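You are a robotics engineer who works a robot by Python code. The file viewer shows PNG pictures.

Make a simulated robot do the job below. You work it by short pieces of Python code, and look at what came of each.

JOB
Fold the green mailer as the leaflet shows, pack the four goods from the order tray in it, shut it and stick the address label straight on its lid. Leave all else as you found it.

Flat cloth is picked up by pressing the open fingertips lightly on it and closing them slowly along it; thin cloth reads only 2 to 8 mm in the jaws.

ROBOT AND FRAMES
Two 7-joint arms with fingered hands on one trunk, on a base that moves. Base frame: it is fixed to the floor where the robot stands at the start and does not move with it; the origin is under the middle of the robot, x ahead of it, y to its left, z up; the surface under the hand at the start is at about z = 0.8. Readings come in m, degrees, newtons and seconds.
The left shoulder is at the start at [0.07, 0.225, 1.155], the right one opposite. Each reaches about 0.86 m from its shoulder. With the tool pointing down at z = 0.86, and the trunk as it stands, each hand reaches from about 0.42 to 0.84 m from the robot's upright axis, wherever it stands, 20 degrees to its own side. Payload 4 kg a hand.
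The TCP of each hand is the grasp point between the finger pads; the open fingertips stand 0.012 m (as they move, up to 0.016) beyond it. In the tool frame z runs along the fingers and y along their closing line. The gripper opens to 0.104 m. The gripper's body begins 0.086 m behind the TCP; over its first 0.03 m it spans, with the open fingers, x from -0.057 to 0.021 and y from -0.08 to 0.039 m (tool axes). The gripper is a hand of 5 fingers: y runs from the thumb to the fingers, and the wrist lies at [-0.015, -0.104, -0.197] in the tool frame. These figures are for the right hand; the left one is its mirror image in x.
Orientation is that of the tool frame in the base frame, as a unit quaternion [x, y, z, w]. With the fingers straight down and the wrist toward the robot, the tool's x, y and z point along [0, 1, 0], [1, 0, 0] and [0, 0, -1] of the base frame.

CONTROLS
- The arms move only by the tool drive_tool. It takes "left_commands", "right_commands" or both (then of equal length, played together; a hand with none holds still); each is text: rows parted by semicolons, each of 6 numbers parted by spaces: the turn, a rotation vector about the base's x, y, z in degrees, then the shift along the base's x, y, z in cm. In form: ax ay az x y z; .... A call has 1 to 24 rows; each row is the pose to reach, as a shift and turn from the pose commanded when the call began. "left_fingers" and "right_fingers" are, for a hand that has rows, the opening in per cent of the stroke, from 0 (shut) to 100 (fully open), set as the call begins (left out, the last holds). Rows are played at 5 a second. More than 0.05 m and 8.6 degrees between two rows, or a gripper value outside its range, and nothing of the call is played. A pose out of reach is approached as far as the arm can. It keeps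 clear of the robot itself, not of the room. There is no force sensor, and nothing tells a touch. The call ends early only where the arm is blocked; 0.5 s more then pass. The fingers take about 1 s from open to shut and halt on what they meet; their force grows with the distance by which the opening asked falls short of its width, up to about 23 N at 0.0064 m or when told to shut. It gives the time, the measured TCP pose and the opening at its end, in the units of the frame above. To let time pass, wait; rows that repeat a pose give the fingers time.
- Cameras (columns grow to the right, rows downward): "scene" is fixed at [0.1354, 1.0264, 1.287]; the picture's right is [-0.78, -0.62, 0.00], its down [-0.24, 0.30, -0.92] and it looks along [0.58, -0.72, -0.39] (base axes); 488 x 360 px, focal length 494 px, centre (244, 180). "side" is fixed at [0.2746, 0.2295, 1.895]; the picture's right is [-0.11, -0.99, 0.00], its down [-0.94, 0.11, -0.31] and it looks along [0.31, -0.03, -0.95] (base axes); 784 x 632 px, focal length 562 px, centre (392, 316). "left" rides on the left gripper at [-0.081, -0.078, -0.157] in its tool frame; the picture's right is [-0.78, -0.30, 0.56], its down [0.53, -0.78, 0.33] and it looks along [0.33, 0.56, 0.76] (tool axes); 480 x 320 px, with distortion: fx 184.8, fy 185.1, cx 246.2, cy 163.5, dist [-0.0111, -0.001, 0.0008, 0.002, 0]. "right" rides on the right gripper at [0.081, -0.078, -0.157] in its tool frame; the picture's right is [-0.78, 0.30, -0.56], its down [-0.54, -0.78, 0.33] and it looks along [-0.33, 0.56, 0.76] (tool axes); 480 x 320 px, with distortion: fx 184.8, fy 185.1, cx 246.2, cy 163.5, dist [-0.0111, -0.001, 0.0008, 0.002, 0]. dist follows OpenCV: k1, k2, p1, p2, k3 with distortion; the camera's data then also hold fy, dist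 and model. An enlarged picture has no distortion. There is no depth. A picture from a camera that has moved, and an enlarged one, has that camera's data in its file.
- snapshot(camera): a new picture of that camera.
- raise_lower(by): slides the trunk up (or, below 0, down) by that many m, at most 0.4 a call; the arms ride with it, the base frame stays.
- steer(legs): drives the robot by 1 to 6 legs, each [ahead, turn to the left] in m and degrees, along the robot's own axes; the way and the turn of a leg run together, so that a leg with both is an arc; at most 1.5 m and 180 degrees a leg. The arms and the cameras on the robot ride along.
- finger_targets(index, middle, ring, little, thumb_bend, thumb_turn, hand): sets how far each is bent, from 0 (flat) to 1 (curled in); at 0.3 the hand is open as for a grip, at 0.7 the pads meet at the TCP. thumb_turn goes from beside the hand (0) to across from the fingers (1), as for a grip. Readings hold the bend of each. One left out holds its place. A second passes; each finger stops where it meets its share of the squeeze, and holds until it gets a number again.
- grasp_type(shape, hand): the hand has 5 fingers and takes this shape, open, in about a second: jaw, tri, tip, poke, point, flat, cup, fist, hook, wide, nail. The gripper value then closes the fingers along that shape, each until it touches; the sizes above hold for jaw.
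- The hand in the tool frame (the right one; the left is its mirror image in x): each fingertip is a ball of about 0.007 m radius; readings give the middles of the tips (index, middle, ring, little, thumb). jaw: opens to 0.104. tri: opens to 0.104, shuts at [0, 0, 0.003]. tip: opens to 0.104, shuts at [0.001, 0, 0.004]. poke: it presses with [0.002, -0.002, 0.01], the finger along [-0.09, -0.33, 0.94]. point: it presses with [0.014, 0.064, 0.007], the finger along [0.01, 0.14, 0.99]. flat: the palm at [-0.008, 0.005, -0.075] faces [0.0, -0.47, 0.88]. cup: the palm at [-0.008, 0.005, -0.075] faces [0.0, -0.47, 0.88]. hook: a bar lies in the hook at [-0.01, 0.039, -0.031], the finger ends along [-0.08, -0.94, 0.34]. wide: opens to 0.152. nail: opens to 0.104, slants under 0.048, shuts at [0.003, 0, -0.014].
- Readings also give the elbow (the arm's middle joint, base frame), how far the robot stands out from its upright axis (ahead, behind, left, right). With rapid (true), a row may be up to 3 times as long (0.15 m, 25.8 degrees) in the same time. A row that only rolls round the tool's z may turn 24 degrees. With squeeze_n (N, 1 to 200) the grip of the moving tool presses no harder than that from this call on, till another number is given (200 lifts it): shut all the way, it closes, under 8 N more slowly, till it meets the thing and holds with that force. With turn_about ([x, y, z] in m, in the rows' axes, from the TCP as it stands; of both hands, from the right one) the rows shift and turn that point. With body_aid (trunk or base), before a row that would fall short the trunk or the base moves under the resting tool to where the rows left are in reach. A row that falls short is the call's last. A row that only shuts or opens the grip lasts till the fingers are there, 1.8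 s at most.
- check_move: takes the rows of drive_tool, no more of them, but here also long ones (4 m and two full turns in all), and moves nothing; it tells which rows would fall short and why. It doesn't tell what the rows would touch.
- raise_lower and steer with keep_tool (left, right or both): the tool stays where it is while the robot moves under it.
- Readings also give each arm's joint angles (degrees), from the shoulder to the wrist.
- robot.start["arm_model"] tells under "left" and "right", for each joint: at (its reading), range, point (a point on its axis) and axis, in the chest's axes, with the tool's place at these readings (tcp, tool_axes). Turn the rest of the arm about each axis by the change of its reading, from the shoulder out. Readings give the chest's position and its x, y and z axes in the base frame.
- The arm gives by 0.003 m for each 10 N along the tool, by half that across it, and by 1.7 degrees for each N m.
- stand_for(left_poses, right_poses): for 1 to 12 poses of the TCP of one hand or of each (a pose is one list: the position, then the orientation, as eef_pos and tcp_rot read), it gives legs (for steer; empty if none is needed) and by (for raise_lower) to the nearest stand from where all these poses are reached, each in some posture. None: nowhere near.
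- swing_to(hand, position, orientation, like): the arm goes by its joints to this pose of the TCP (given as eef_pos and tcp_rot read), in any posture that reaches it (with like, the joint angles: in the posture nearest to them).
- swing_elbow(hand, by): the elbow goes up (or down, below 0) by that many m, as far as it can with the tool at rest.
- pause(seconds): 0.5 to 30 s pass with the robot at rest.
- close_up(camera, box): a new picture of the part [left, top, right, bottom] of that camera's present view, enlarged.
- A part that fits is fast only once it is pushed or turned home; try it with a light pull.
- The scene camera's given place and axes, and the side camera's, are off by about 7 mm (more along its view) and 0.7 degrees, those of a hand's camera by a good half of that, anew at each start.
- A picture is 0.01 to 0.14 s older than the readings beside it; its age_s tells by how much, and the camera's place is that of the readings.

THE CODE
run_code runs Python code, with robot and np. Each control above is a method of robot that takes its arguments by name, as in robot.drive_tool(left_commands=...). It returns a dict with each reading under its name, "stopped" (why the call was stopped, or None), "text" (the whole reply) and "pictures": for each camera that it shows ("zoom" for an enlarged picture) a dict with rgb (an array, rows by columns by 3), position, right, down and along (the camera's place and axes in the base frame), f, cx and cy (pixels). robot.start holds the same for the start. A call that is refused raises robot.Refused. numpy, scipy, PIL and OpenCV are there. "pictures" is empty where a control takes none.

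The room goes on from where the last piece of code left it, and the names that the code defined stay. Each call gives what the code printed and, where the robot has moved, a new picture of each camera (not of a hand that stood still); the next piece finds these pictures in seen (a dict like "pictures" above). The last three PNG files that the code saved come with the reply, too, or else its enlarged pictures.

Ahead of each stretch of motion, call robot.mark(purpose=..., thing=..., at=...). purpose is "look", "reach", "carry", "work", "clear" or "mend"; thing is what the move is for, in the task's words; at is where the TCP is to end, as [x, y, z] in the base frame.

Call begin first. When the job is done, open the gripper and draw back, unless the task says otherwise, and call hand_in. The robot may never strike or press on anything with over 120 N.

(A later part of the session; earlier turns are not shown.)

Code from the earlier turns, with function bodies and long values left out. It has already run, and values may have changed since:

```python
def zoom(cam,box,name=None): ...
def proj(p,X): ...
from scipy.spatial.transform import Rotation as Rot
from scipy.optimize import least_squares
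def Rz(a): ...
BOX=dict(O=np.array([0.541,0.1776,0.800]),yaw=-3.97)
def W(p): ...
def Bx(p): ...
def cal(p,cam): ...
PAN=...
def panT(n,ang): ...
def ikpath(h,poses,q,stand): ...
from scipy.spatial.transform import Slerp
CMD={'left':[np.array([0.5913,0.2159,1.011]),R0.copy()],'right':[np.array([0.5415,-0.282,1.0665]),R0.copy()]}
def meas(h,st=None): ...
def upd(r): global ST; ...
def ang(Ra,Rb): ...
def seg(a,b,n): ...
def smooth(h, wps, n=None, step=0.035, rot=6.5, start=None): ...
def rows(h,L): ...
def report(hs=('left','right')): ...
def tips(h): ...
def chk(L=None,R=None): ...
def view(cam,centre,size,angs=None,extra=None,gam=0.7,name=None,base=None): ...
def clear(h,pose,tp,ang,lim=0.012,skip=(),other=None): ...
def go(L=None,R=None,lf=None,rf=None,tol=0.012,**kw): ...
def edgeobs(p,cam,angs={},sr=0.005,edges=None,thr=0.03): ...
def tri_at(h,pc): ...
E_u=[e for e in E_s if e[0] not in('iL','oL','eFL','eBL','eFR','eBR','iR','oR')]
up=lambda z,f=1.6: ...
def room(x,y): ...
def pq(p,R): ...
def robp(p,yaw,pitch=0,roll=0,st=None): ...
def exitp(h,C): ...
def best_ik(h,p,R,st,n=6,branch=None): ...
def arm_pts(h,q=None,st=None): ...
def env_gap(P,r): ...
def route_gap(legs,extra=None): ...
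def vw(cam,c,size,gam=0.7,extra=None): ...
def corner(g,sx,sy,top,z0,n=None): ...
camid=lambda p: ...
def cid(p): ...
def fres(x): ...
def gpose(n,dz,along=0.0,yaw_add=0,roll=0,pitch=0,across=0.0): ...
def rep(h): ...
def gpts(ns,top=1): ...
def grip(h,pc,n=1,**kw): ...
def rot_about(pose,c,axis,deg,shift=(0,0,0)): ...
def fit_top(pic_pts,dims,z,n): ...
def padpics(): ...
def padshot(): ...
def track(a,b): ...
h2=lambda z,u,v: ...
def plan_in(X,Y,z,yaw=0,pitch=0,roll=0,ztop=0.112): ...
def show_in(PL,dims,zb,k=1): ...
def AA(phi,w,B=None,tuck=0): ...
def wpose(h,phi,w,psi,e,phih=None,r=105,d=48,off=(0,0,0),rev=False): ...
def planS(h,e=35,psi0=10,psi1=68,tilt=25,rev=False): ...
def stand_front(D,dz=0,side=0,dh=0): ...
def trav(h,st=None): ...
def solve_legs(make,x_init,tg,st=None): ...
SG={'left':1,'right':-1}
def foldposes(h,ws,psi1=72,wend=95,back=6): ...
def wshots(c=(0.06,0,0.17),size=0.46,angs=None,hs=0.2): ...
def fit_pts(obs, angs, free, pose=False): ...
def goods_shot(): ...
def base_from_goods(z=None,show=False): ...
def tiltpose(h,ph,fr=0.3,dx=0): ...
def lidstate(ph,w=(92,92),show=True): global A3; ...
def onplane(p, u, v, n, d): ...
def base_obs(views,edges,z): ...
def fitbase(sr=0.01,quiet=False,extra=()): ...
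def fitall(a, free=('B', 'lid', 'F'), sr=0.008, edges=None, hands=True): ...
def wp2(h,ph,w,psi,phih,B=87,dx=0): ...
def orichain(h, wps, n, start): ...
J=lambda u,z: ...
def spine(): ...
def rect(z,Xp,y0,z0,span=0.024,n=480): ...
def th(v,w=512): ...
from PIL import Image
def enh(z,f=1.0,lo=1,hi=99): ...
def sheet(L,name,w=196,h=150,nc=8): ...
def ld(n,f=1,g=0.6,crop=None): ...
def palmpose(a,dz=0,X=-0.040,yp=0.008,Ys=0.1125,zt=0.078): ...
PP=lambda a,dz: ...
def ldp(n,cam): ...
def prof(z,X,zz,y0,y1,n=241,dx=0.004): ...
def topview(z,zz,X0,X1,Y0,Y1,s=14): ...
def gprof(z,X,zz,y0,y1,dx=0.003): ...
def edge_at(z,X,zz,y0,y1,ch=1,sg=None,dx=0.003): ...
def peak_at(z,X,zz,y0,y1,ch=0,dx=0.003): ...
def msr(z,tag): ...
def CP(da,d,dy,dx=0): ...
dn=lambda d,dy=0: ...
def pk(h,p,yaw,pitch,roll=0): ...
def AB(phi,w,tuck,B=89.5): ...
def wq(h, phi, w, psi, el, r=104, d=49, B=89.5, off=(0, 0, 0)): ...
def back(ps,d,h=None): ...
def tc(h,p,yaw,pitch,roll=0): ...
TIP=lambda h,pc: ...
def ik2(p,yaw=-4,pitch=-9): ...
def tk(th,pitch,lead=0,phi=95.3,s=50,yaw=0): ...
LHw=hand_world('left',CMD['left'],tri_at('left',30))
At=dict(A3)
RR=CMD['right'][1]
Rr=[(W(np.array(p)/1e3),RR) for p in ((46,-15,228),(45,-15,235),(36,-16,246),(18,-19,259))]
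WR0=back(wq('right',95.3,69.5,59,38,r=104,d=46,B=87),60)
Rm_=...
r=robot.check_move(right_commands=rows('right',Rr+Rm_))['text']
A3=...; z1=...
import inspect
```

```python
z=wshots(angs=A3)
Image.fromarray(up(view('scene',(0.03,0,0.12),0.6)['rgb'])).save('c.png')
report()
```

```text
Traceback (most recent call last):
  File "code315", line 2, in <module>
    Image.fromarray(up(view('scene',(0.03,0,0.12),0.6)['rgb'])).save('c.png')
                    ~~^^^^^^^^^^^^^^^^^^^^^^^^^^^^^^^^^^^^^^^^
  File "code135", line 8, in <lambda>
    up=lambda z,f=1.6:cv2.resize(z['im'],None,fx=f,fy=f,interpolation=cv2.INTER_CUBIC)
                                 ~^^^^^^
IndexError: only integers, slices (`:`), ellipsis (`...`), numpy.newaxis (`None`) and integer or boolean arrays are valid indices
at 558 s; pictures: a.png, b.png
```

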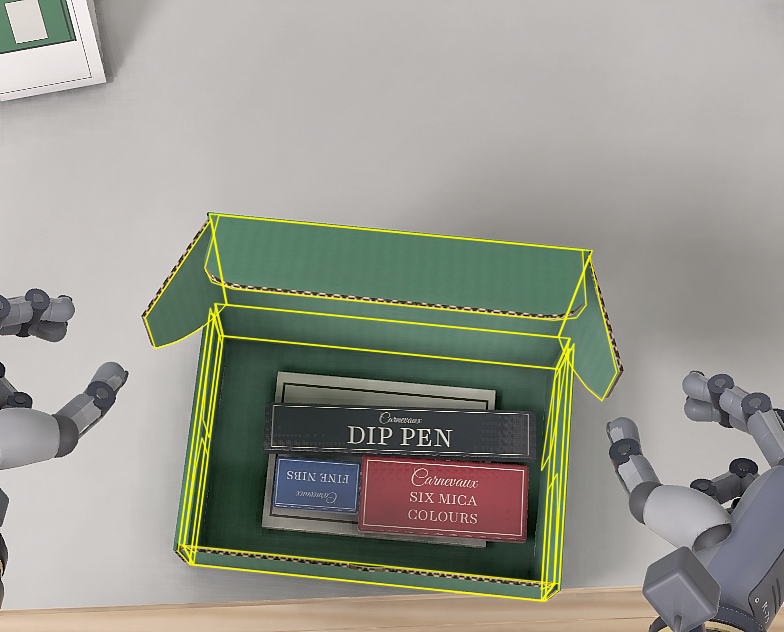

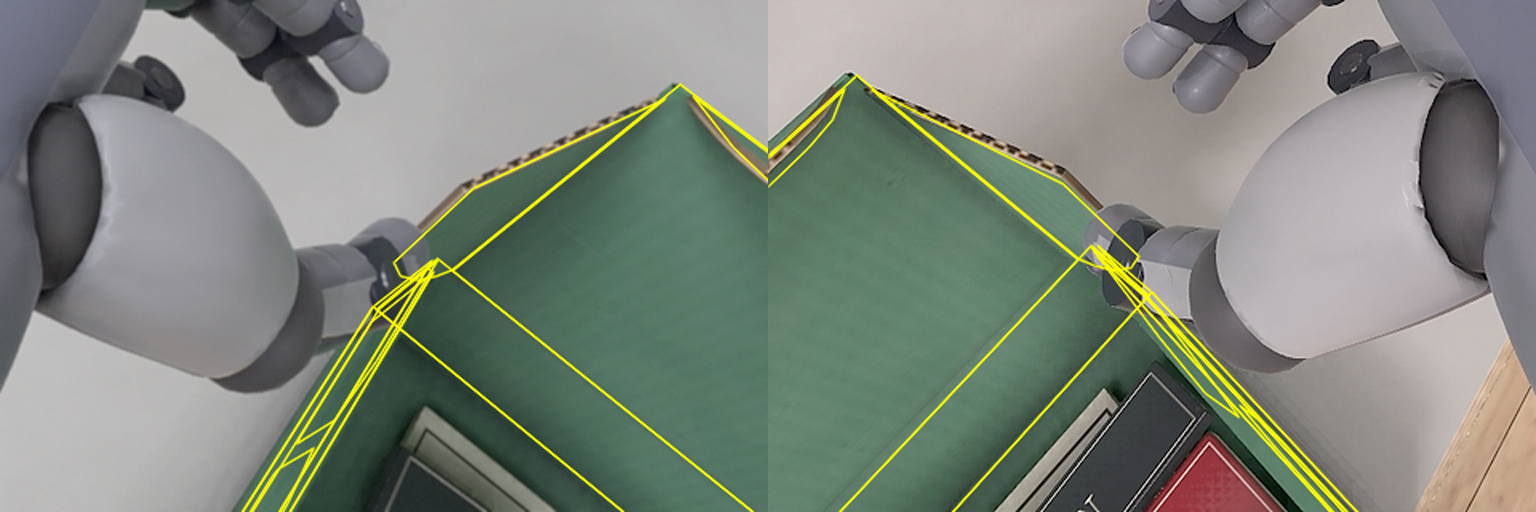

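```python
PH=94.8
gL=wq('left',PH,60,51,38,r=104,d=53,B=87); gR=wq('right',PH,70.7,60,38,r=104,d=46,B=87)
for h,g in (('left',gL),('right',gR)):
    print(h,(Bx(g[0])*1e3).round(1), 'from', (Bx(CMD[h][0])*1e3).round(1))
    for ps in seg(CMD[h],g,4):
        print('  ',clear(h,ps,tri_at(h,30),A3,lim=0.015))
print(tips('left'),tips('right'))
for phi,w,psi,el,B in [(94.8,75,60,38,87),(94.8,92,69,38,87),(80,93,69,34,89),(70,93,68,31,91),(60,93,68,28,92),(50,91,67,25,93),(43,90,66,22,93)]:
    for h,d in (('left',53),('right',46)):
        ps=wq(h,phi,w,psi,el,d=d,B=B); a=AB(phi,w,57,B)
        print(phi,h,(Bx(ps[0])*1e3).round(0),clear(h,ps,tri_at(h,0),a,lim=0.014,skip=('wL','wR')))
```

```text
left [ 43.7 136.7 183.6] from [ 11.6 168.2 218.8]
   
   
   wL/t4:12
   wL/t0:13 wL/t4:14 wL/t1:14
right [  45.7 -125.2  183.4] from [   4.2 -152.3  219.6]
   
   wR/t4:13
   wR/t4:11
   wR/t0:13 wR/t4:14 wR/t1:14
[[ 30.1 180.8 222.7]
 [ 23.1 185.7 209.7]
 [-39.4 201.5 232.9]
 [-50.  207.9 228.2]
 [ -3.6 149.3 221.6]] [[  23.1 -168.3  222.4]
 [  12.9 -171.   209.1]
 [ -50.3 -177.1  234. ]
 [ -61.1 -181.9  229.2]
 [  -6.4 -130.8  220.8]]
94.8 left [ 38. 124. 184.] 
94.8 right [  45. -122.  184.] 
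94.8 left [ 35. 108. 184.] 
94.8 right [  42. -108.  184.] 
80 left [  7. 107. 169.] 
80 right [  14. -107.  171.] 
70 left [-11. 107. 156.] 
70 right [  -4. -107.  158.] 
60 left [-25. 107. 139.] 
60 right [ -19. -107.  143.] 
50 left [-36. 109. 121.] 
50 right [ -30. -109.  126.] 
43 left [-41. 110. 108.] sL/t1:11
43 right [ -36. -110.  113.] tuck/thenar:12
at 558 s; pictures: none, as the robot has not moved
```

```python
robot.mark(purpose='reach',thing='side wings of the mailer lid',at=list(map(float,gR[0])))
ok=go(L=smooth('left',[gL],n=4),R=smooth('right',[gR],n=4))
report();z=wshots(angs=A3)
```

```text
left tcp(box) [ 42.6 138.4 183.8] err mm [-0.7  1.8  0.2] deg [-0.2 -0.3  0. ] w 0.0327 q [ 34  20 -33 117   2 -86 109] el [0.22 0.61 0.91]
right tcp(box) [  45.  -125.3  182.9] err mm [-0.6  0.1 -0.5] deg [-0.2  0.  -0. ] w 0.0294 q [ 51  38 -56 118   9 -92 137] el [ 0.1  -0.13  1.  ]
t 559.6 chest z 1.1623
at 560 s; pictures: scene, right, left, side, a.png, b.png
```

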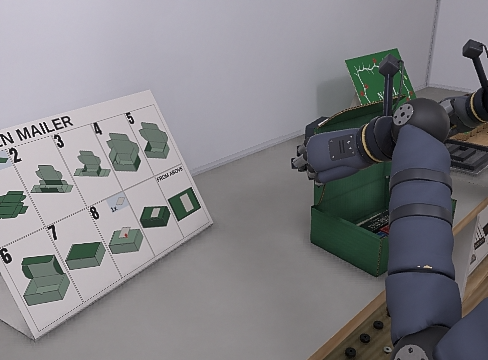

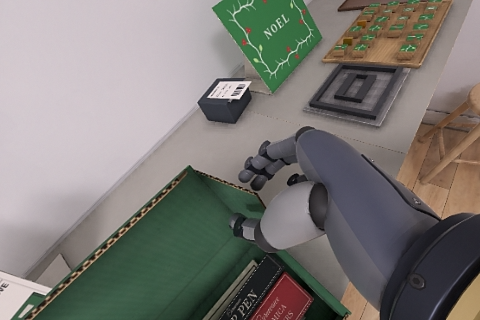

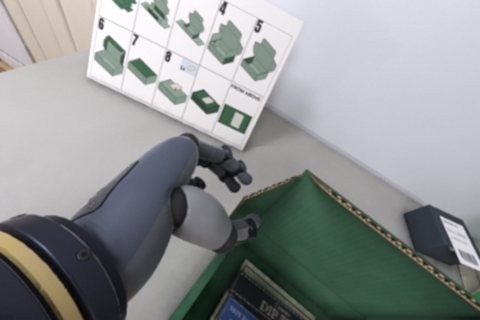

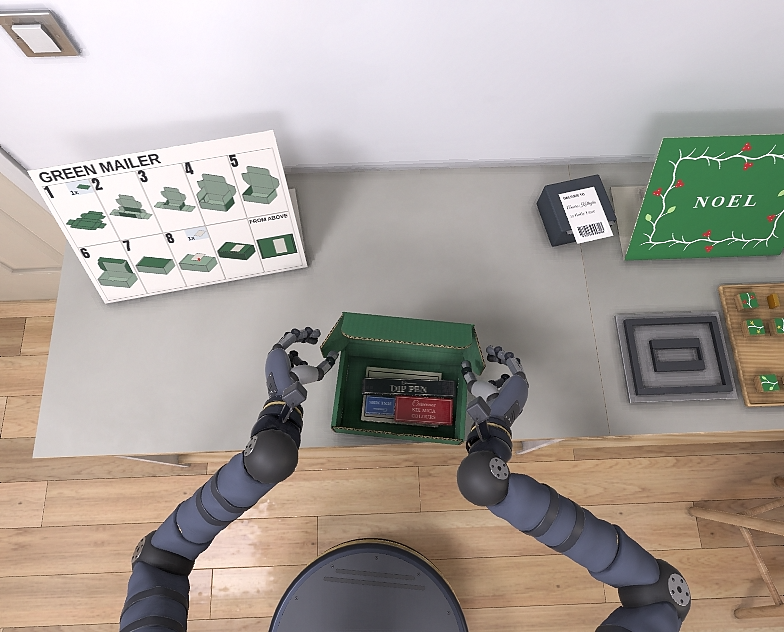

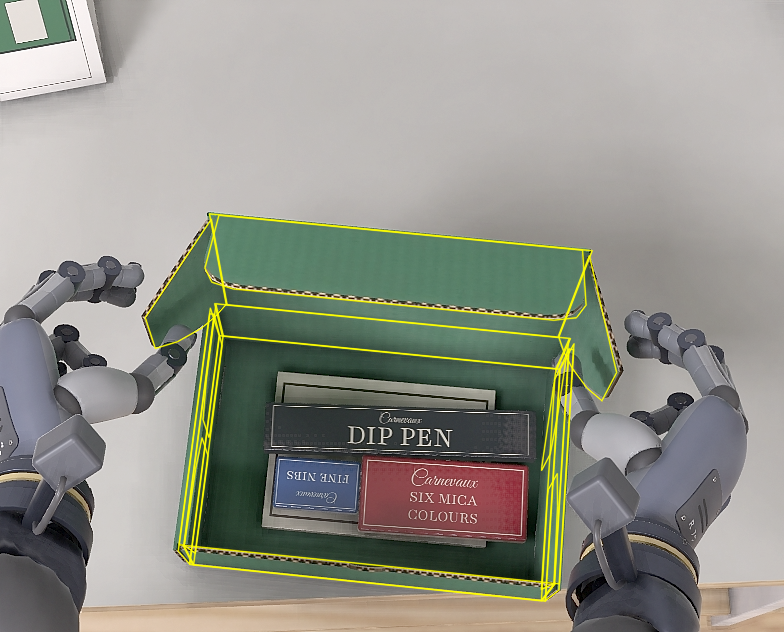

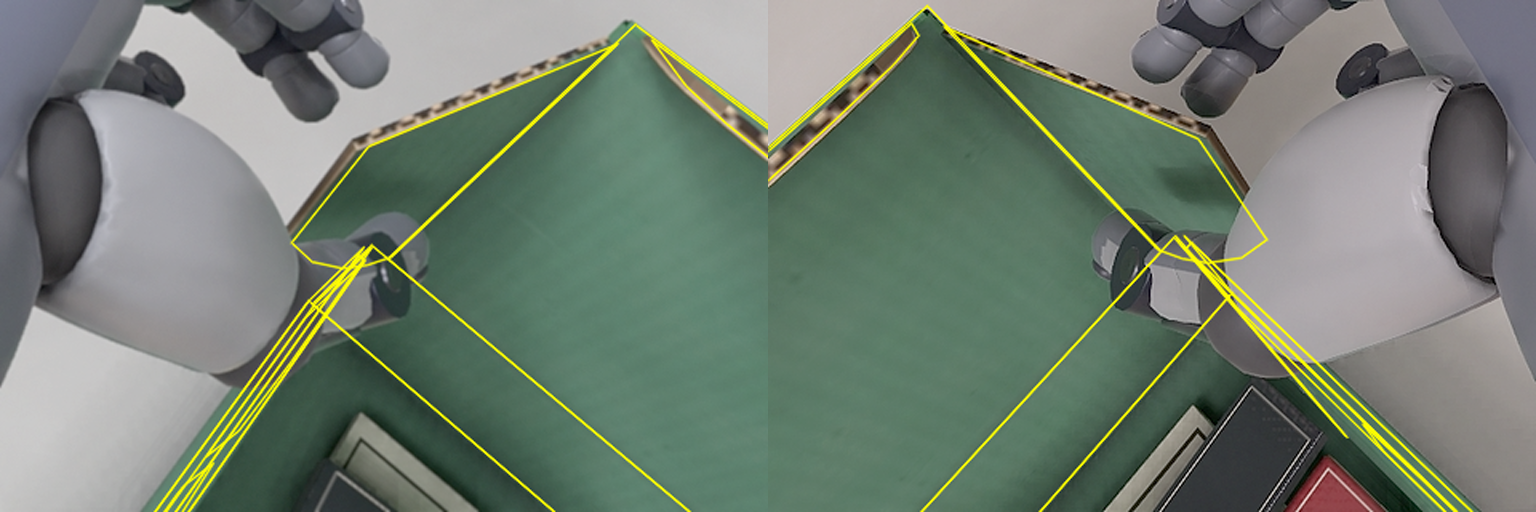

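```python
r=upd(robot.drive_tool(left_commands='0 0 0 0 0 0',right_commands='0 0 0 0 0 0',left_fingers=0,right_fingers=0))
report();print(tips('left'),tips('right'));z=wshots(angs=A3)
```

```text
left tcp(box) [ 43.6 138.1 184.9] err mm [0.2 1.3 1.3] deg [-0.  -0.3  0.1] w 0.0016 q [ 34  20 -33 117   2 -86 109] el [0.22 0.61 0.91]
right tcp(box) [  45.6 -125.5  182.4] err mm [-0.1 -0.2 -1. ] deg [-0.   0.  -0.1] w 0.0001 q [ 51  38 -56 118   9 -92 137] el [ 0.1  -0.13  1.  ]
t 561.6 chest z 1.1623
[[ 51.2 137.7 187.5]
 [ 41.8 142.8 174.1]
 [ -8.3 172.2 198.6]
 [-18.1 178.1 195. ]
 [ 37.5 130.4 184.1]] [[  55.2 -125.4  186.6]
 [  45.8 -127.3  174.8]
 [ -14.1 -152.5  200.8]
 [ -24.5 -156.2  194.8]
 [  44.8 -116.8  181.6]]
at 562 s; pictures: scene, right, left, side, a.png, b.png
```

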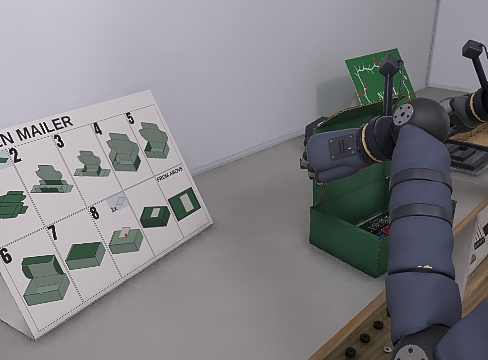

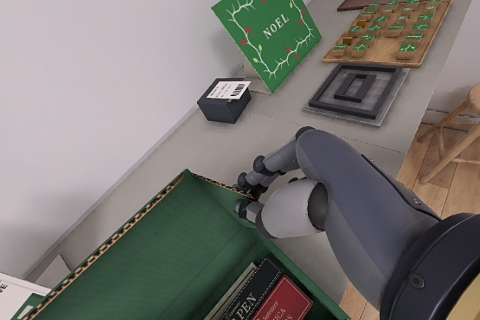

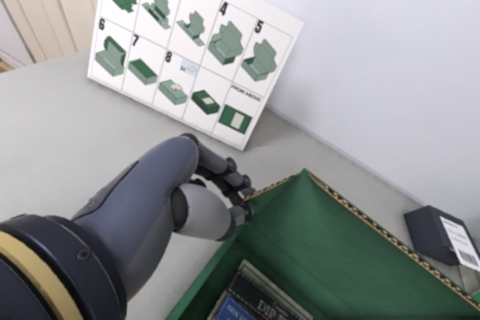

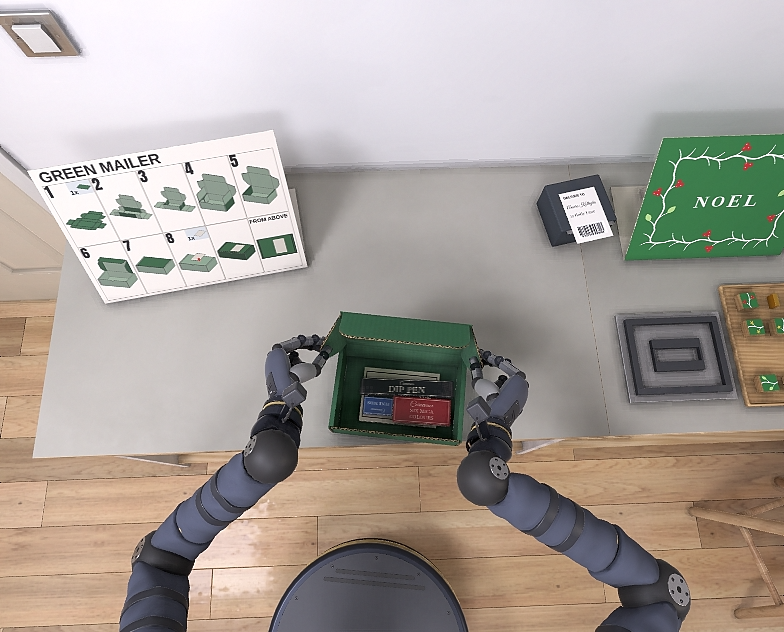

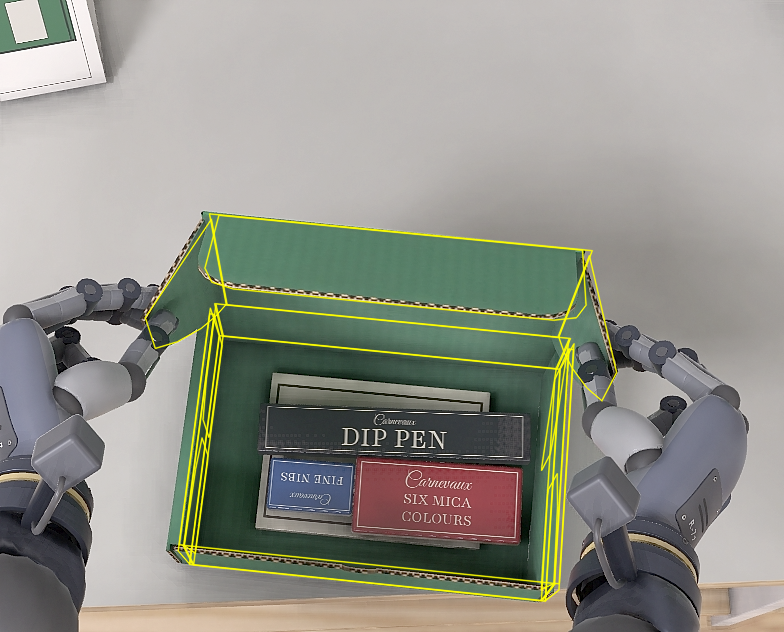

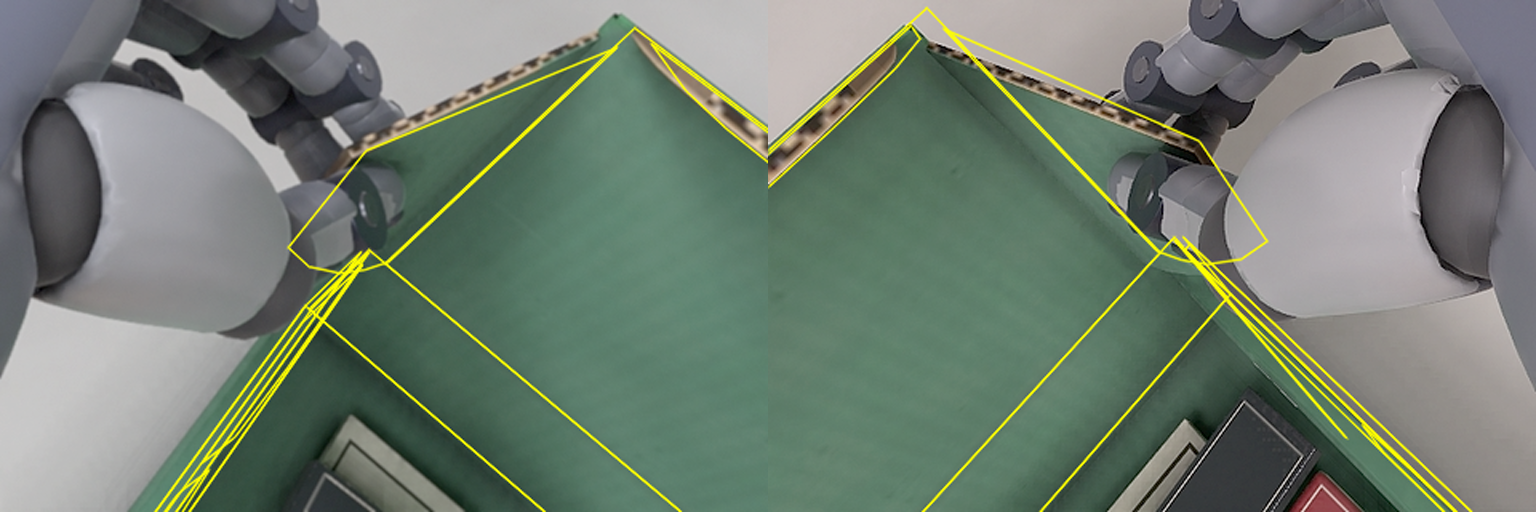

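```python
A4=fitall(A3,free=('lid','F','wL','wR','tuck'),edges=E_u,hands=False)
def pinchloc(a):
    for h,n in (('left','wL'),('right','wR')):
        R,t=panT(n,a);T=(tips(h)/1e3-t)@R*1e3;T[:,0]-=149.5;T[:,1]=np.abs(T[:,1])-107.3
        p,Rm=meas(h);c=(Bx(p+Rm@[0,0,0.003])-t)@R*1e3
        print(h,'tips r,d,n',T[[0,1,4]].round(1).tolist(),'tcp',(c[0]-149.5).round(1),(abs(c[1])-107.3).round(1),c[2].round(1))
pinchloc(A4);z=wshots(angs=A4)
```

```text
box [0.4555 0.2008 0.8005] -12.33 14 [18, 22, 34, 21, 4] med 0.13 {'lid': -2.3, 'F': 93.3, 'wL': 63.2, 'wR': 71.7, 'tuck': 57.1} phi 95.3
left tips r,d,n [[109.9, 48.1, -3.3], [95.7, 57.7, -4.2], [105.3, 56.6, 9.1]] tcp 105.0 52.4 0.2
right tips r,d,n [[109.5, 39.5, -6.1], [96.9, 48.0, -5.4], [103.5, 46.3, 5.1]] tcp 102.8 45.8 -2.8
at 562 s; pictures: a.png, b.png
```

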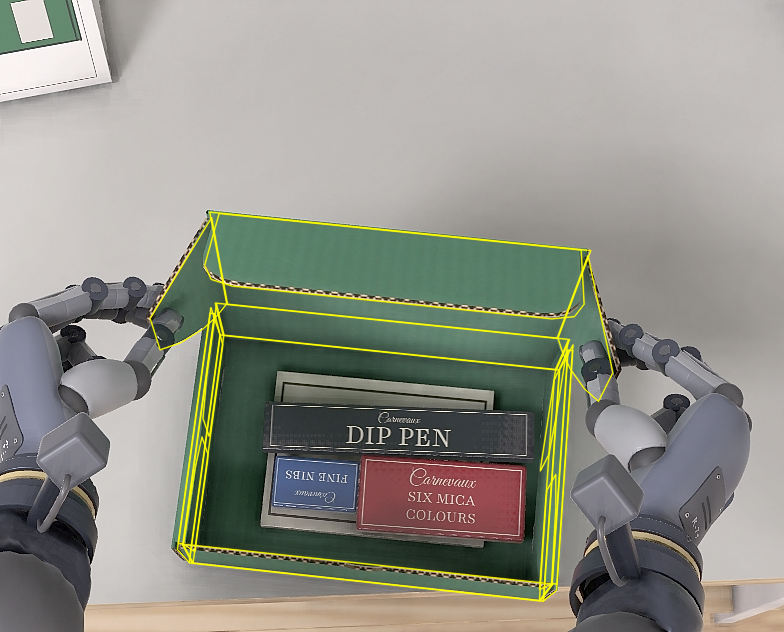

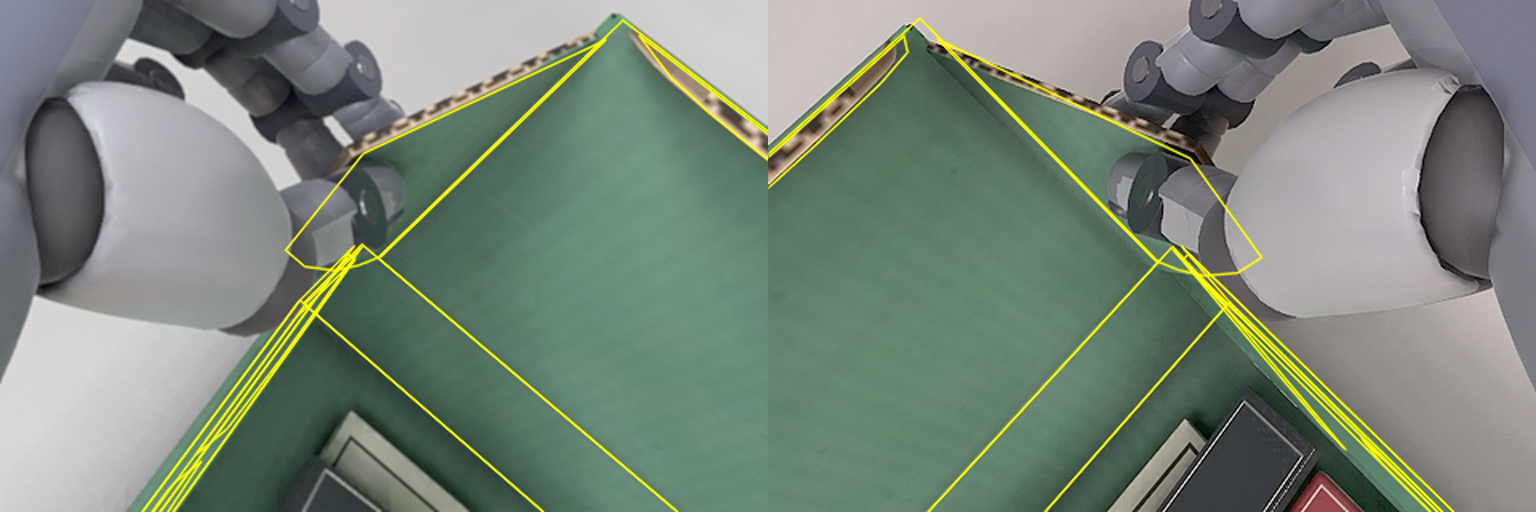

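```python
DL={'left':52.4,'right':45.8};RL={'left':104.5,'right':103.5}
def wtraj(keys,ns):
    out={'left':[],'right':[]}
    for k0,k1,n in zip(keys[:-1],keys[1:],ns):
        for t in np.arange(1,n+1)/n:
            k={x:np.array(k0[x],float)*(1-t)+np.array(k1[x],float)*t for x in k0}
            for i,h in enumerate(('left','right')):
                out[h].append(wq(h,float(k['phi']),k['w'][i],k['psi'][i],float(k['el']),r=RL[h],d=DL[h],B=float(k['B']),off=k['off']))
    return out
K0=dict(phi=95.3,w=(63.2,73),psi=(51,60),el=38,B=87,off=(0,0,0))
K1=dict(phi=94,w=(94.5,95.5),psi=(69,69),el=38,B=87.5,off=(0,0,-1))
K2=dict(phi=78,w=(95,95.5),psi=(69,69),el=34,B=90,off=(1,0,-3.5))
T=wtraj([K0,K1,K2],[6,5])
for h in T: print(h,(Bx(CMD[h][0])*1e3).round(1),[(Bx(p[0])*1e3).round(0).tolist() for p in T[h]])
chk(L=T['left'],R=T['right'])
robot.mark(purpose='work',thing='side wings and lid of the mailer',at=list(map(float,T['right'][-1][0])))
ok=go(L=T['left'],R=T['right'])
report();A5=dict(A4);A5.update(B=90,lid=12,wL=90,wR=94)
z=wshots(c=(0.02,0,0.13),size=0.42,angs=A5)
```

```text
left [ 44.4 133.7 183.6] [[41.0, 129.0, 184.0], [39.0, 125.0, 184.0], [37.0, 120.0, 184.0], [36.0, 115.0, 184.0], [35.0, 111.0, 183.0], [34.0, 106.0, 183.0], [28.0, 106.0, 180.0], [21.0, 105.0, 176.0], [15.0, 105.0, 173.0], [9.0, 105.0, 168.0], [4.0, 105.0, 164.0]]
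right [  47.7 -128.2  183.4] [[45.0, -120.0, 183.0], [43.0, -118.0, 183.0], [42.0, -114.0, 183.0], [42.0, -111.0, 182.0], [41.0, -108.0, 182.0], [41.0, -105.0, 182.0], [34.0, -105.0, 179.0], [28.0, -105.0, 176.0], [22.0, -105.0, 172.0], [16.0, -105.0, 168.0], [10.0, -105.0, 164.0]]
every row is in reach
left fingertips at the last pose, as now bent (base frame): [[0.488, 0.303, 0.969], [0.479, 0.307, 0.955], [0.424, 0.332, 0.978], [0.414, 0.337, 0.972], [0.477, 0.295, 0.964]]
right fingertips at the last pose, as now bent (base frame): [[0.452, 0.093, 0.972], [0.443, 0.093, 0.958], [0.376, 0.093, 0.981], [0.366, 0.092, 0.975], [0.445, 0.104, 0.966]]
left tcp(box) [  1.2 108.4 166.8] err mm [-1.8  3.7  2.8] deg [ 0.2 -0.1  1.3] w 0.0 q [  32   11  -46  118  -27 -103  124] el [0.2  0.56 0.89]
right tcp(box) [   9.4 -109.4  169. ] err mm [-1.9 -3.8  4.6] deg [ 0.  -0.7 -1. ] w 0.0001 q [  49   31  -63  121   -6 -107  147] el [ 0.12 -0.09  0.97]
t 564.3 chest z 1.1607
at 564 s; pictures: scene, right, left, side, a.png, b.png
```

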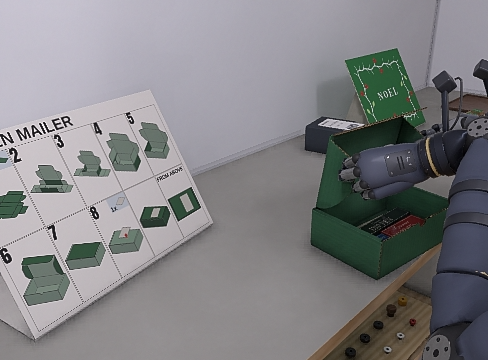

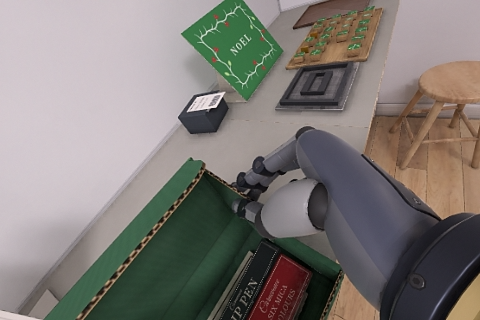

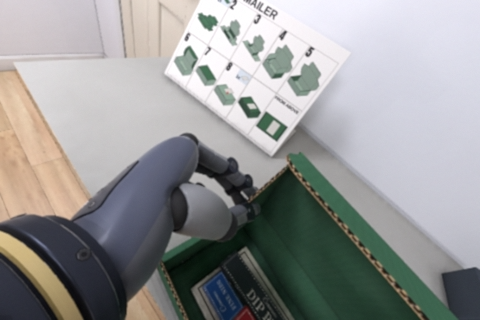

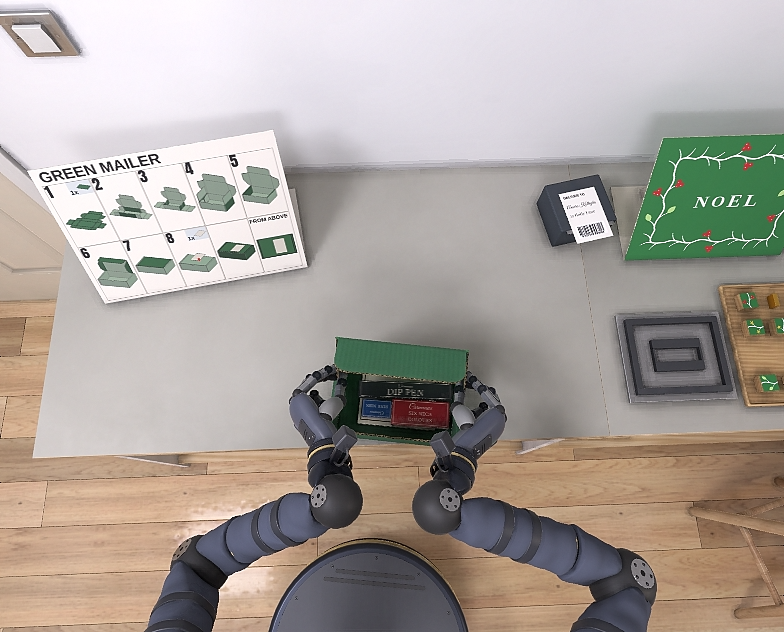

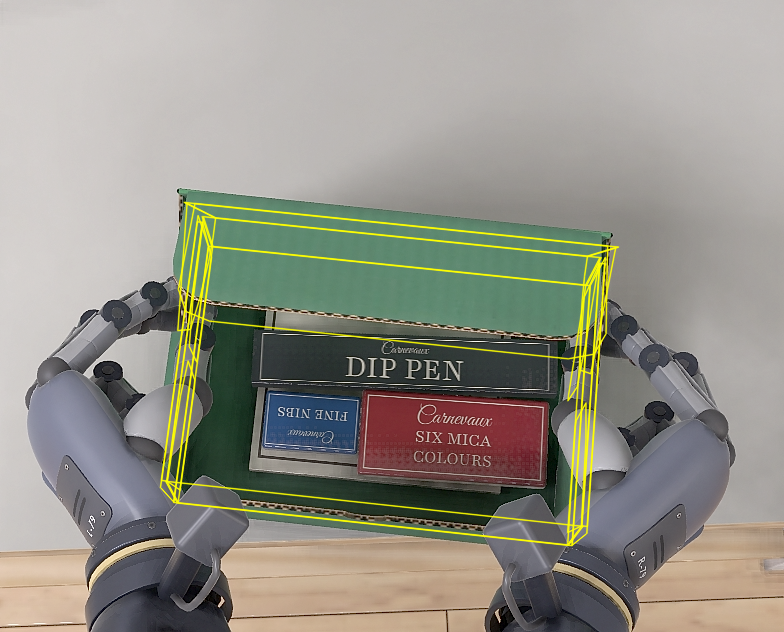

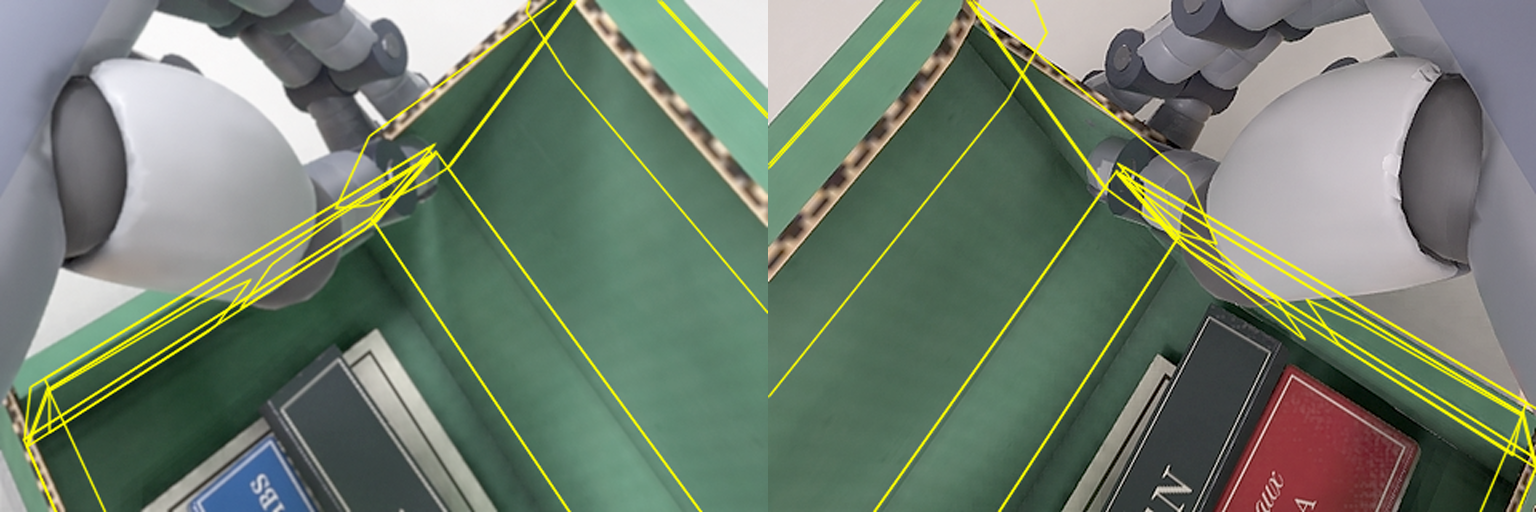

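```python
print(E_u)
A5=dict(A4);A5.update(B=90,lid=8,wL=90,wR=92)
A5=fitall(A5,free=('lid','F','tuck'),edges=[e for e in E_u if e[0] not in('wL','wR')],hands=False)
pinchloc(A5)
z1=view('side',(0.05,0.11,0.13),0.16,angs=None);z2=view('side',(0.05,-0.11,0.13),0.16,angs=None)
Image.fromarray(np.hstack([z1['im'],z2['im']])).save('a.png')
z3=view('scene',(0.03,0.11,0.12),0.32,angs=A5,gam=0.55);z4=view('scene',(0.03,0.11,0.12),0.32,gam=0.55)
Image.fromarray(np.hstack([up(z3),up(z4)])).save('b.png')
z=view('side',(0.02,0,0.13),0.42,angs=A5,name='c.png')
```

```text
[('tuck', (366, -80), (366, 80)), ('F', (-149.5, -110), (-149.5, -15)), ('F', (-149.5, 15), (-149.5, 110)), ('tuck', (303, 102.5), (345, 102.5)), ('wL', (292, 107.3), (270.6, 171)), ('wL', (270.6, 171), (215.4, 171)), ('tuck', (303, -102.5), (345, -102.5)), ('wR', (292, -107.3), (270.6, -171)), ('wR', (270.6, -171), (215.4, -171)), ('wL', (215.4, 171), (187, 154)), ('wR', (215.4, -171), (187, -154))]
box [0.4614 0.2037 0.8005] -12.35 11 [4, 0, 25, 6, 17] med 0.26 {'lid': 10.5, 'F': 86.5, 'tuck': 60.4} phi 79.5
left tips r,d,n [[109.2, 55.5, 4.3], [98.4, 65.7, 3.2], [107.5, 62.5, 17.6]] tcp 103.6 61.9 6.9
right tips r,d,n [[111.2, 42.4, -5.1], [98.3, 55.3, -9.4], [107.7, 55.1, 4.8]] tcp 104.3 53.1 -4.1
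at 564 s; pictures: a.png, b.png, c.png
```

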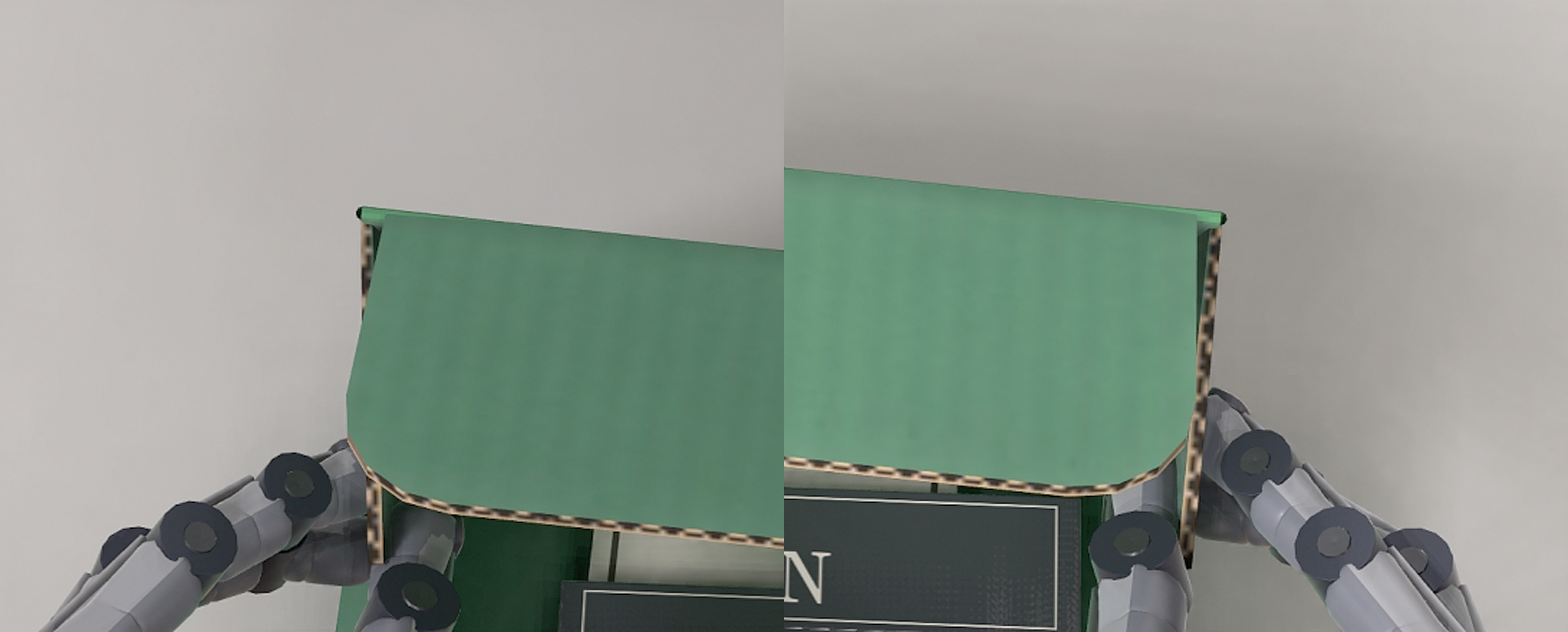

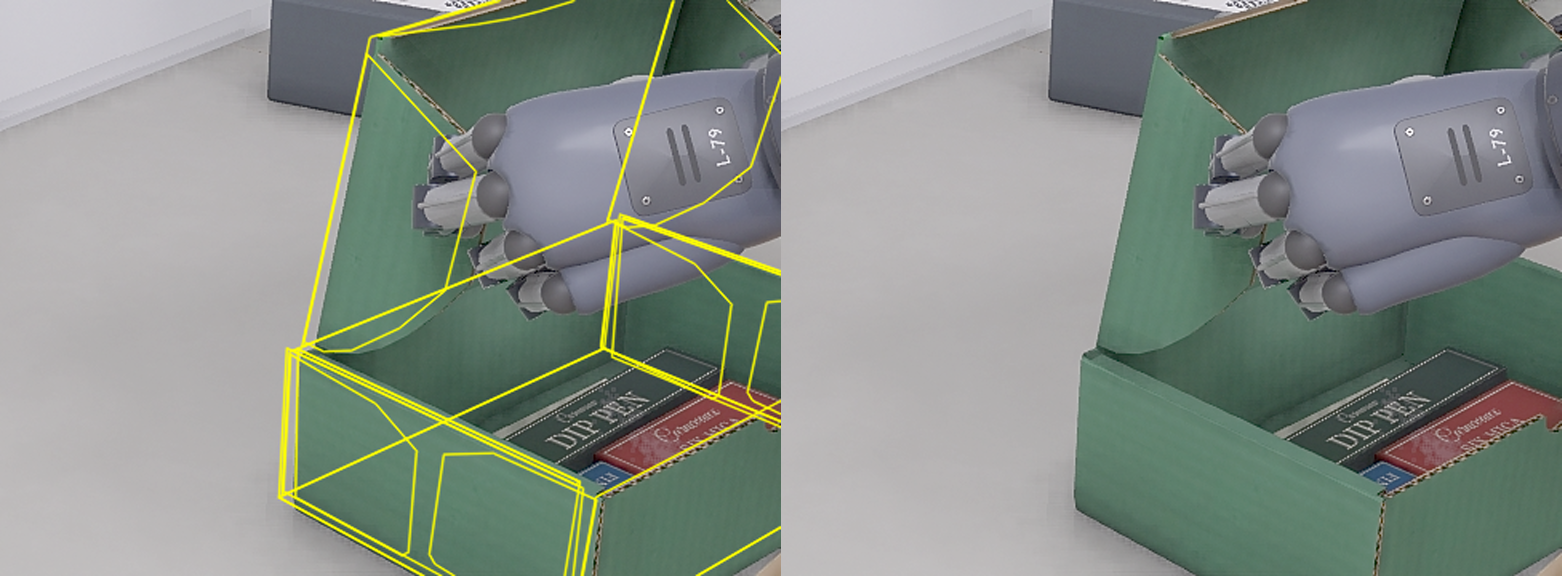

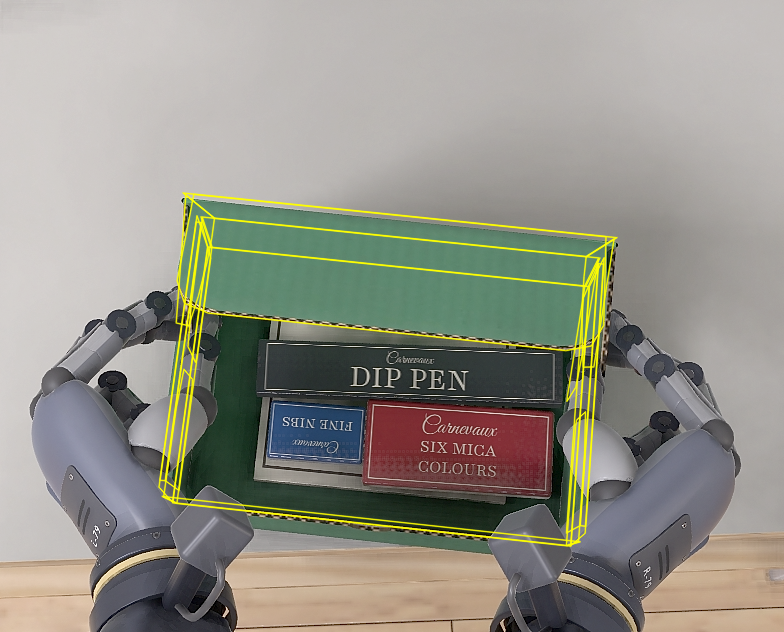

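```python
def fit2(a,free,edges,VV=None,srs=(0.007,0.004,0.0025),box=(1,1,1)):
    a=dict(a)
    VV=VV or [('side',zoom('side',[300,290,410,379])),('side',zoom('side',[390,290,500,379])),('side',zoom('side',[320,340,470,461])),('scene',zoom('scene',[290,100,450,218])),('scene',zoom('scene',[290,170,460,295]))]
    for z in srs:
        E=[(cal(p,c),edgeobs(p,c,a,z,edges)) for c,p in VV]
        O0=BOX['O'].copy();y0=BOX['yaw'];bx=np.array(box,float)
        def f(x):
            b=dict(a);b.update({n:a[n]+x[3+i] for i,n in enumerate(free)});u=x[:3]*bx;R=Rz(y0+u[2]);O=O0+[u[0]/1e3,u[1]/1e3,0];T={n:panT(n,b) for n in PAN}
            r=[x*0.05]
            for pc,e in E:
                if not e: continue
                X=O+np.array([T[o[0]][0]@o[1]/1e3+T[o[0]][1] for o in e])@R.T
                r.append(np.sum((proj(pc,X)-np.array([o[2] for o in e]))*np.array([o[3] for o in e]),1)*np.linalg.norm(X-pc['position'],axis=1)/pc['f']*1e3)
            return np.concatenate(r)
        s=least_squares(f,np.zeros(3+len(free)),loss='cauchy',f_scale=1.0);u=s.x[:3]*bx;BOX['O']=O0+[u[0]/1e3,u[1]/1e3,0];BOX['yaw']=y0+u[2];a.update({n:a[n]+s.x[3+i] for i,n in enumerate(free)})
    print('box',BOX['O'].round(4),round(BOX['yaw'],2),[len(e) for _,e in E],'med %.2f'%np.median(np.abs(s.fun)),{n:round(float(a[n]),1) for n in free},'phi %.1f'%(180-a['B']-a['lid']));return a
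BOX['O']=np.array([0.456,0.2037,0.8005]);A5.update(F=93.3,lid=8,tuck=57.1,wL=92,wR=90)
A5=fit2(A5,('lid','wL','wR'),E_u)
pinchloc(A5)
z3=view('scene',(0.03,0.11,0.12),0.32,angs=A5,gam=0.55)
Image.fromarray(up(z3)).save('b.png')
z=view('side',(0.02,0,0.13),0.3,angs=A5,name='c.png')
```

```text
box [0.4525 0.2053 0.8005] -12.09 [20, 10, 51, 11, 20] med 0.32 {'lid': 8.5, 'wL': 92.4, 'wR': 90.7} phi 81.5
left tips r,d,n [[105.8, 49.8, 2.1], [94.6, 59.7, 0.4], [103.9, 57.5, 15.0]] tcp 100.0 56.2 4.3
right tips r,d,n [[108.4, 38.0, -3.9], [95.1, 50.5, -7.8], [104.4, 50.3, 6.4]] tcp 101.1 48.4 -2.6
at 564 s; pictures: b.png, c.png
```

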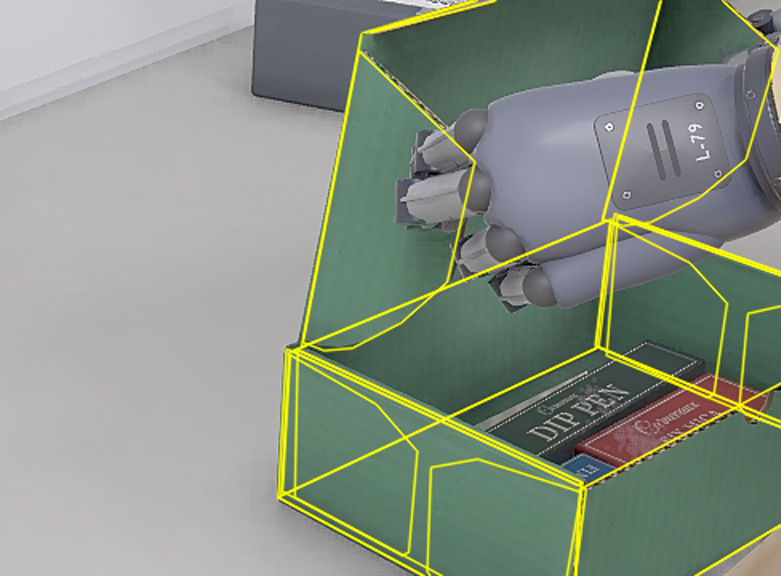

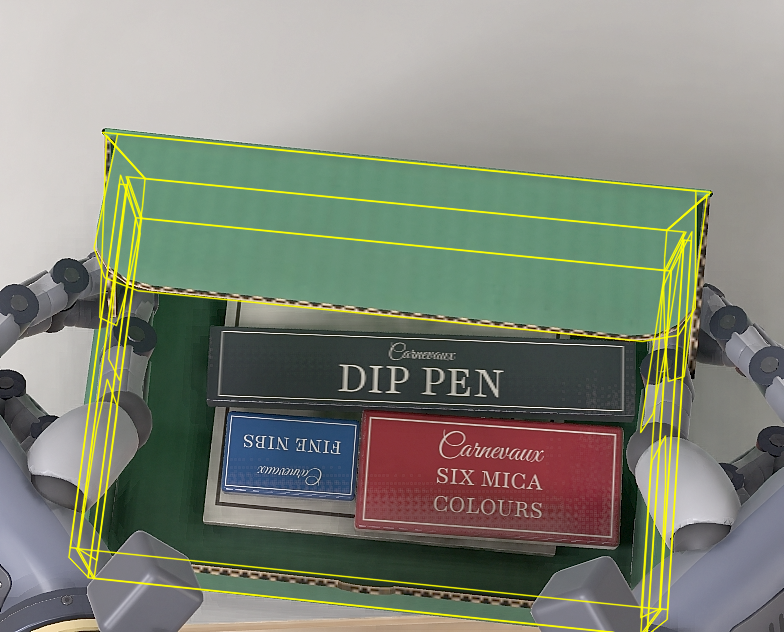

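```python
DL={'left':55.5,'right':48.4};RL={'left':100.5,'right':101}
def offnow(K):
    o={}
    for i,h in enumerate(('left','right')):
        p=wq(h,K['phi'],K['w'][i],K['psi'][i],K['el'],r=RL[h],d=DL[h],B=K['B'])
        o[h]=(Bx(CMD[h][0])-Bx(p[0]))*1e3;print(h,'cmd-model',o[h].round(1),'meas-model',((Bx(meas(h)[0])-Bx(p[0]))*1e3).round(1),'rot',ang(p[1],CMD[h][1]).round(1))
    return o
def wtraj2(keys,ns):
    out={'left':[],'right':[]}
    for k0,k1,n in zip(keys[:-1],keys[1:],ns):
        for t in np.arange(1,n+1)/n:
            k={x:np.array(k0[x],float)*(1-t)+np.array(k1[x],float)*t for x in k0}
            for i,h in enumerate(('left','right')):
                out[h].append(wq(h,float(k['phi']),k['w'][i],k['psi'][i],float(k['el']),r=RL[h],d=DL[h],B=float(k['B']),off=k['off'][i]*[1,SG[h],1]))
    return out
K2=dict(phi=81.5,w=(92.4,90.7),psi=(69,69),el=34,B=90)
o=offnow(K2);K2['off']=(o['left'],o['right'])
K3=dict(phi=57,w=(92.4,90.7),psi=(68,68),el=27,B=92,off=(np.array([10,o['left'][1],-3.5]),np.array([10,o['right'][1],-4.])))
K4=dict(phi=43,w=(90.5,89.5),psi=(66,66),el=22,B=93,off=(np.array([16,o['left'][1],-3.]),np.array([16,o['right'][1],-3.5])))
T=wtraj2([K2,K3,K4],[6,4])
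for h in T: print(h,(Bx(CMD[h][0])*1e3).round(1),[(Bx(p[0])*1e3).round(0).tolist() for p in T[h]])
chk(L=T['left'],R=T['right'])
for h in T: print(ikpath(h,T[h]) if False else '')
print([ (j['range']) for j in robot.start['arm_model']['right']['joints']] if 'joints' in robot.start['arm_model']['right'] else robot.start['arm_model']['right'])
```

```text
left cmd-model [ 2.1 -6.  -3.4] meas-model [-0.4 -2.8 -0.6] rot 0.2
right cmd-model [ 1.   0.  -4.5] meas-model [-0.1 -4.1  0.1] rot 0.2
left [  8.1 101.4 164. ] [[3.0, 101.0, 159.0], [-2.0, 101.0, 153.0], [-7.0, 101.0, 147.0], [-11.0, 101.0, 140.0], [-15.0, 101.0, 134.0], [-18.0, 101.0, 126.0], [-20.0, 102.0, 120.0], [-22.0, 102.0, 114.0], [-23.0, 103.0, 107.0], [-24.0, 103.0, 100.0]]
right [  13.8 -109.1  164.4] [[8.0, -109.0, 160.0], [3.0, -109.0, 155.0], [-1.0, -109.0, 149.0], [-5.0, -109.0, 143.0], [-9.0, -109.0, 137.0], [-13.0, -109.0, 130.0], [-15.0, -109.0, 124.0], [-17.0, -110.0, 118.0], [-18.0, -110.0, 112.0], [-19.0, -110.0, 106.0]]
every row is in reach
left fingertips at the last pose, as now bent (base frame): [[0.457, 0.311, 0.908], [0.451, 0.314, 0.894], [0.39, 0.35, 0.904], [0.383, 0.354, 0.894], [0.447, 0.3, 0.904]]
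right fingertips at the last pose, as now bent (base frame): [[0.42, 0.099, 0.917], [0.412, 0.098, 0.9], [0.34, 0.092, 0.91], [0.332, 0.091, 0.9], [0.412, 0.112, 0.909]]


{'at': [71.32, 57.2, -45.42, 112.47, -116.9, 94.56, -137.19], 'range': [[-66.0, 170.0], [-23.0, 147.0], [-147.0, 147.0], [2.0, 144.0], [-164.0, 164.0], [-115.0, 115.0], [-172.0, 172.0]], 'point': [[0.0698, -0.1549, 0.0001], [0.0698, -0.2249, 0.0001], [0.1206, -0.3081, -0.0171], [0.255, -0.4946, -0.0476], [0.3237, -0.44, 0.0027], [0.4366, -0.2971, 0.1089], [0.4697, -0.2971, 0.065]], 'axis': [[0.0, -1.0, 0.0001], [-0.3201, -0.0001, -0.9474], [0.5132, -0.8406, -0.1734], [-0.331, -0.3802, 0.8637], [0.5357, 0.6778, 0.5037], [-0.543, 0.7333, -0.4092], [0.602, 0.0003, -0.7985]], 'slides': [False, False, False, False, False, False, False], 'tcp': [0.5411, -0.282, -0.0883], 'tool_axes': [[-0.0006, 1.0, -0.0001], [1.0, 0.0006, 0.0003], [0.0003, -0.0001, -1.0]]}
at 564 s; pictures: scene, side
```

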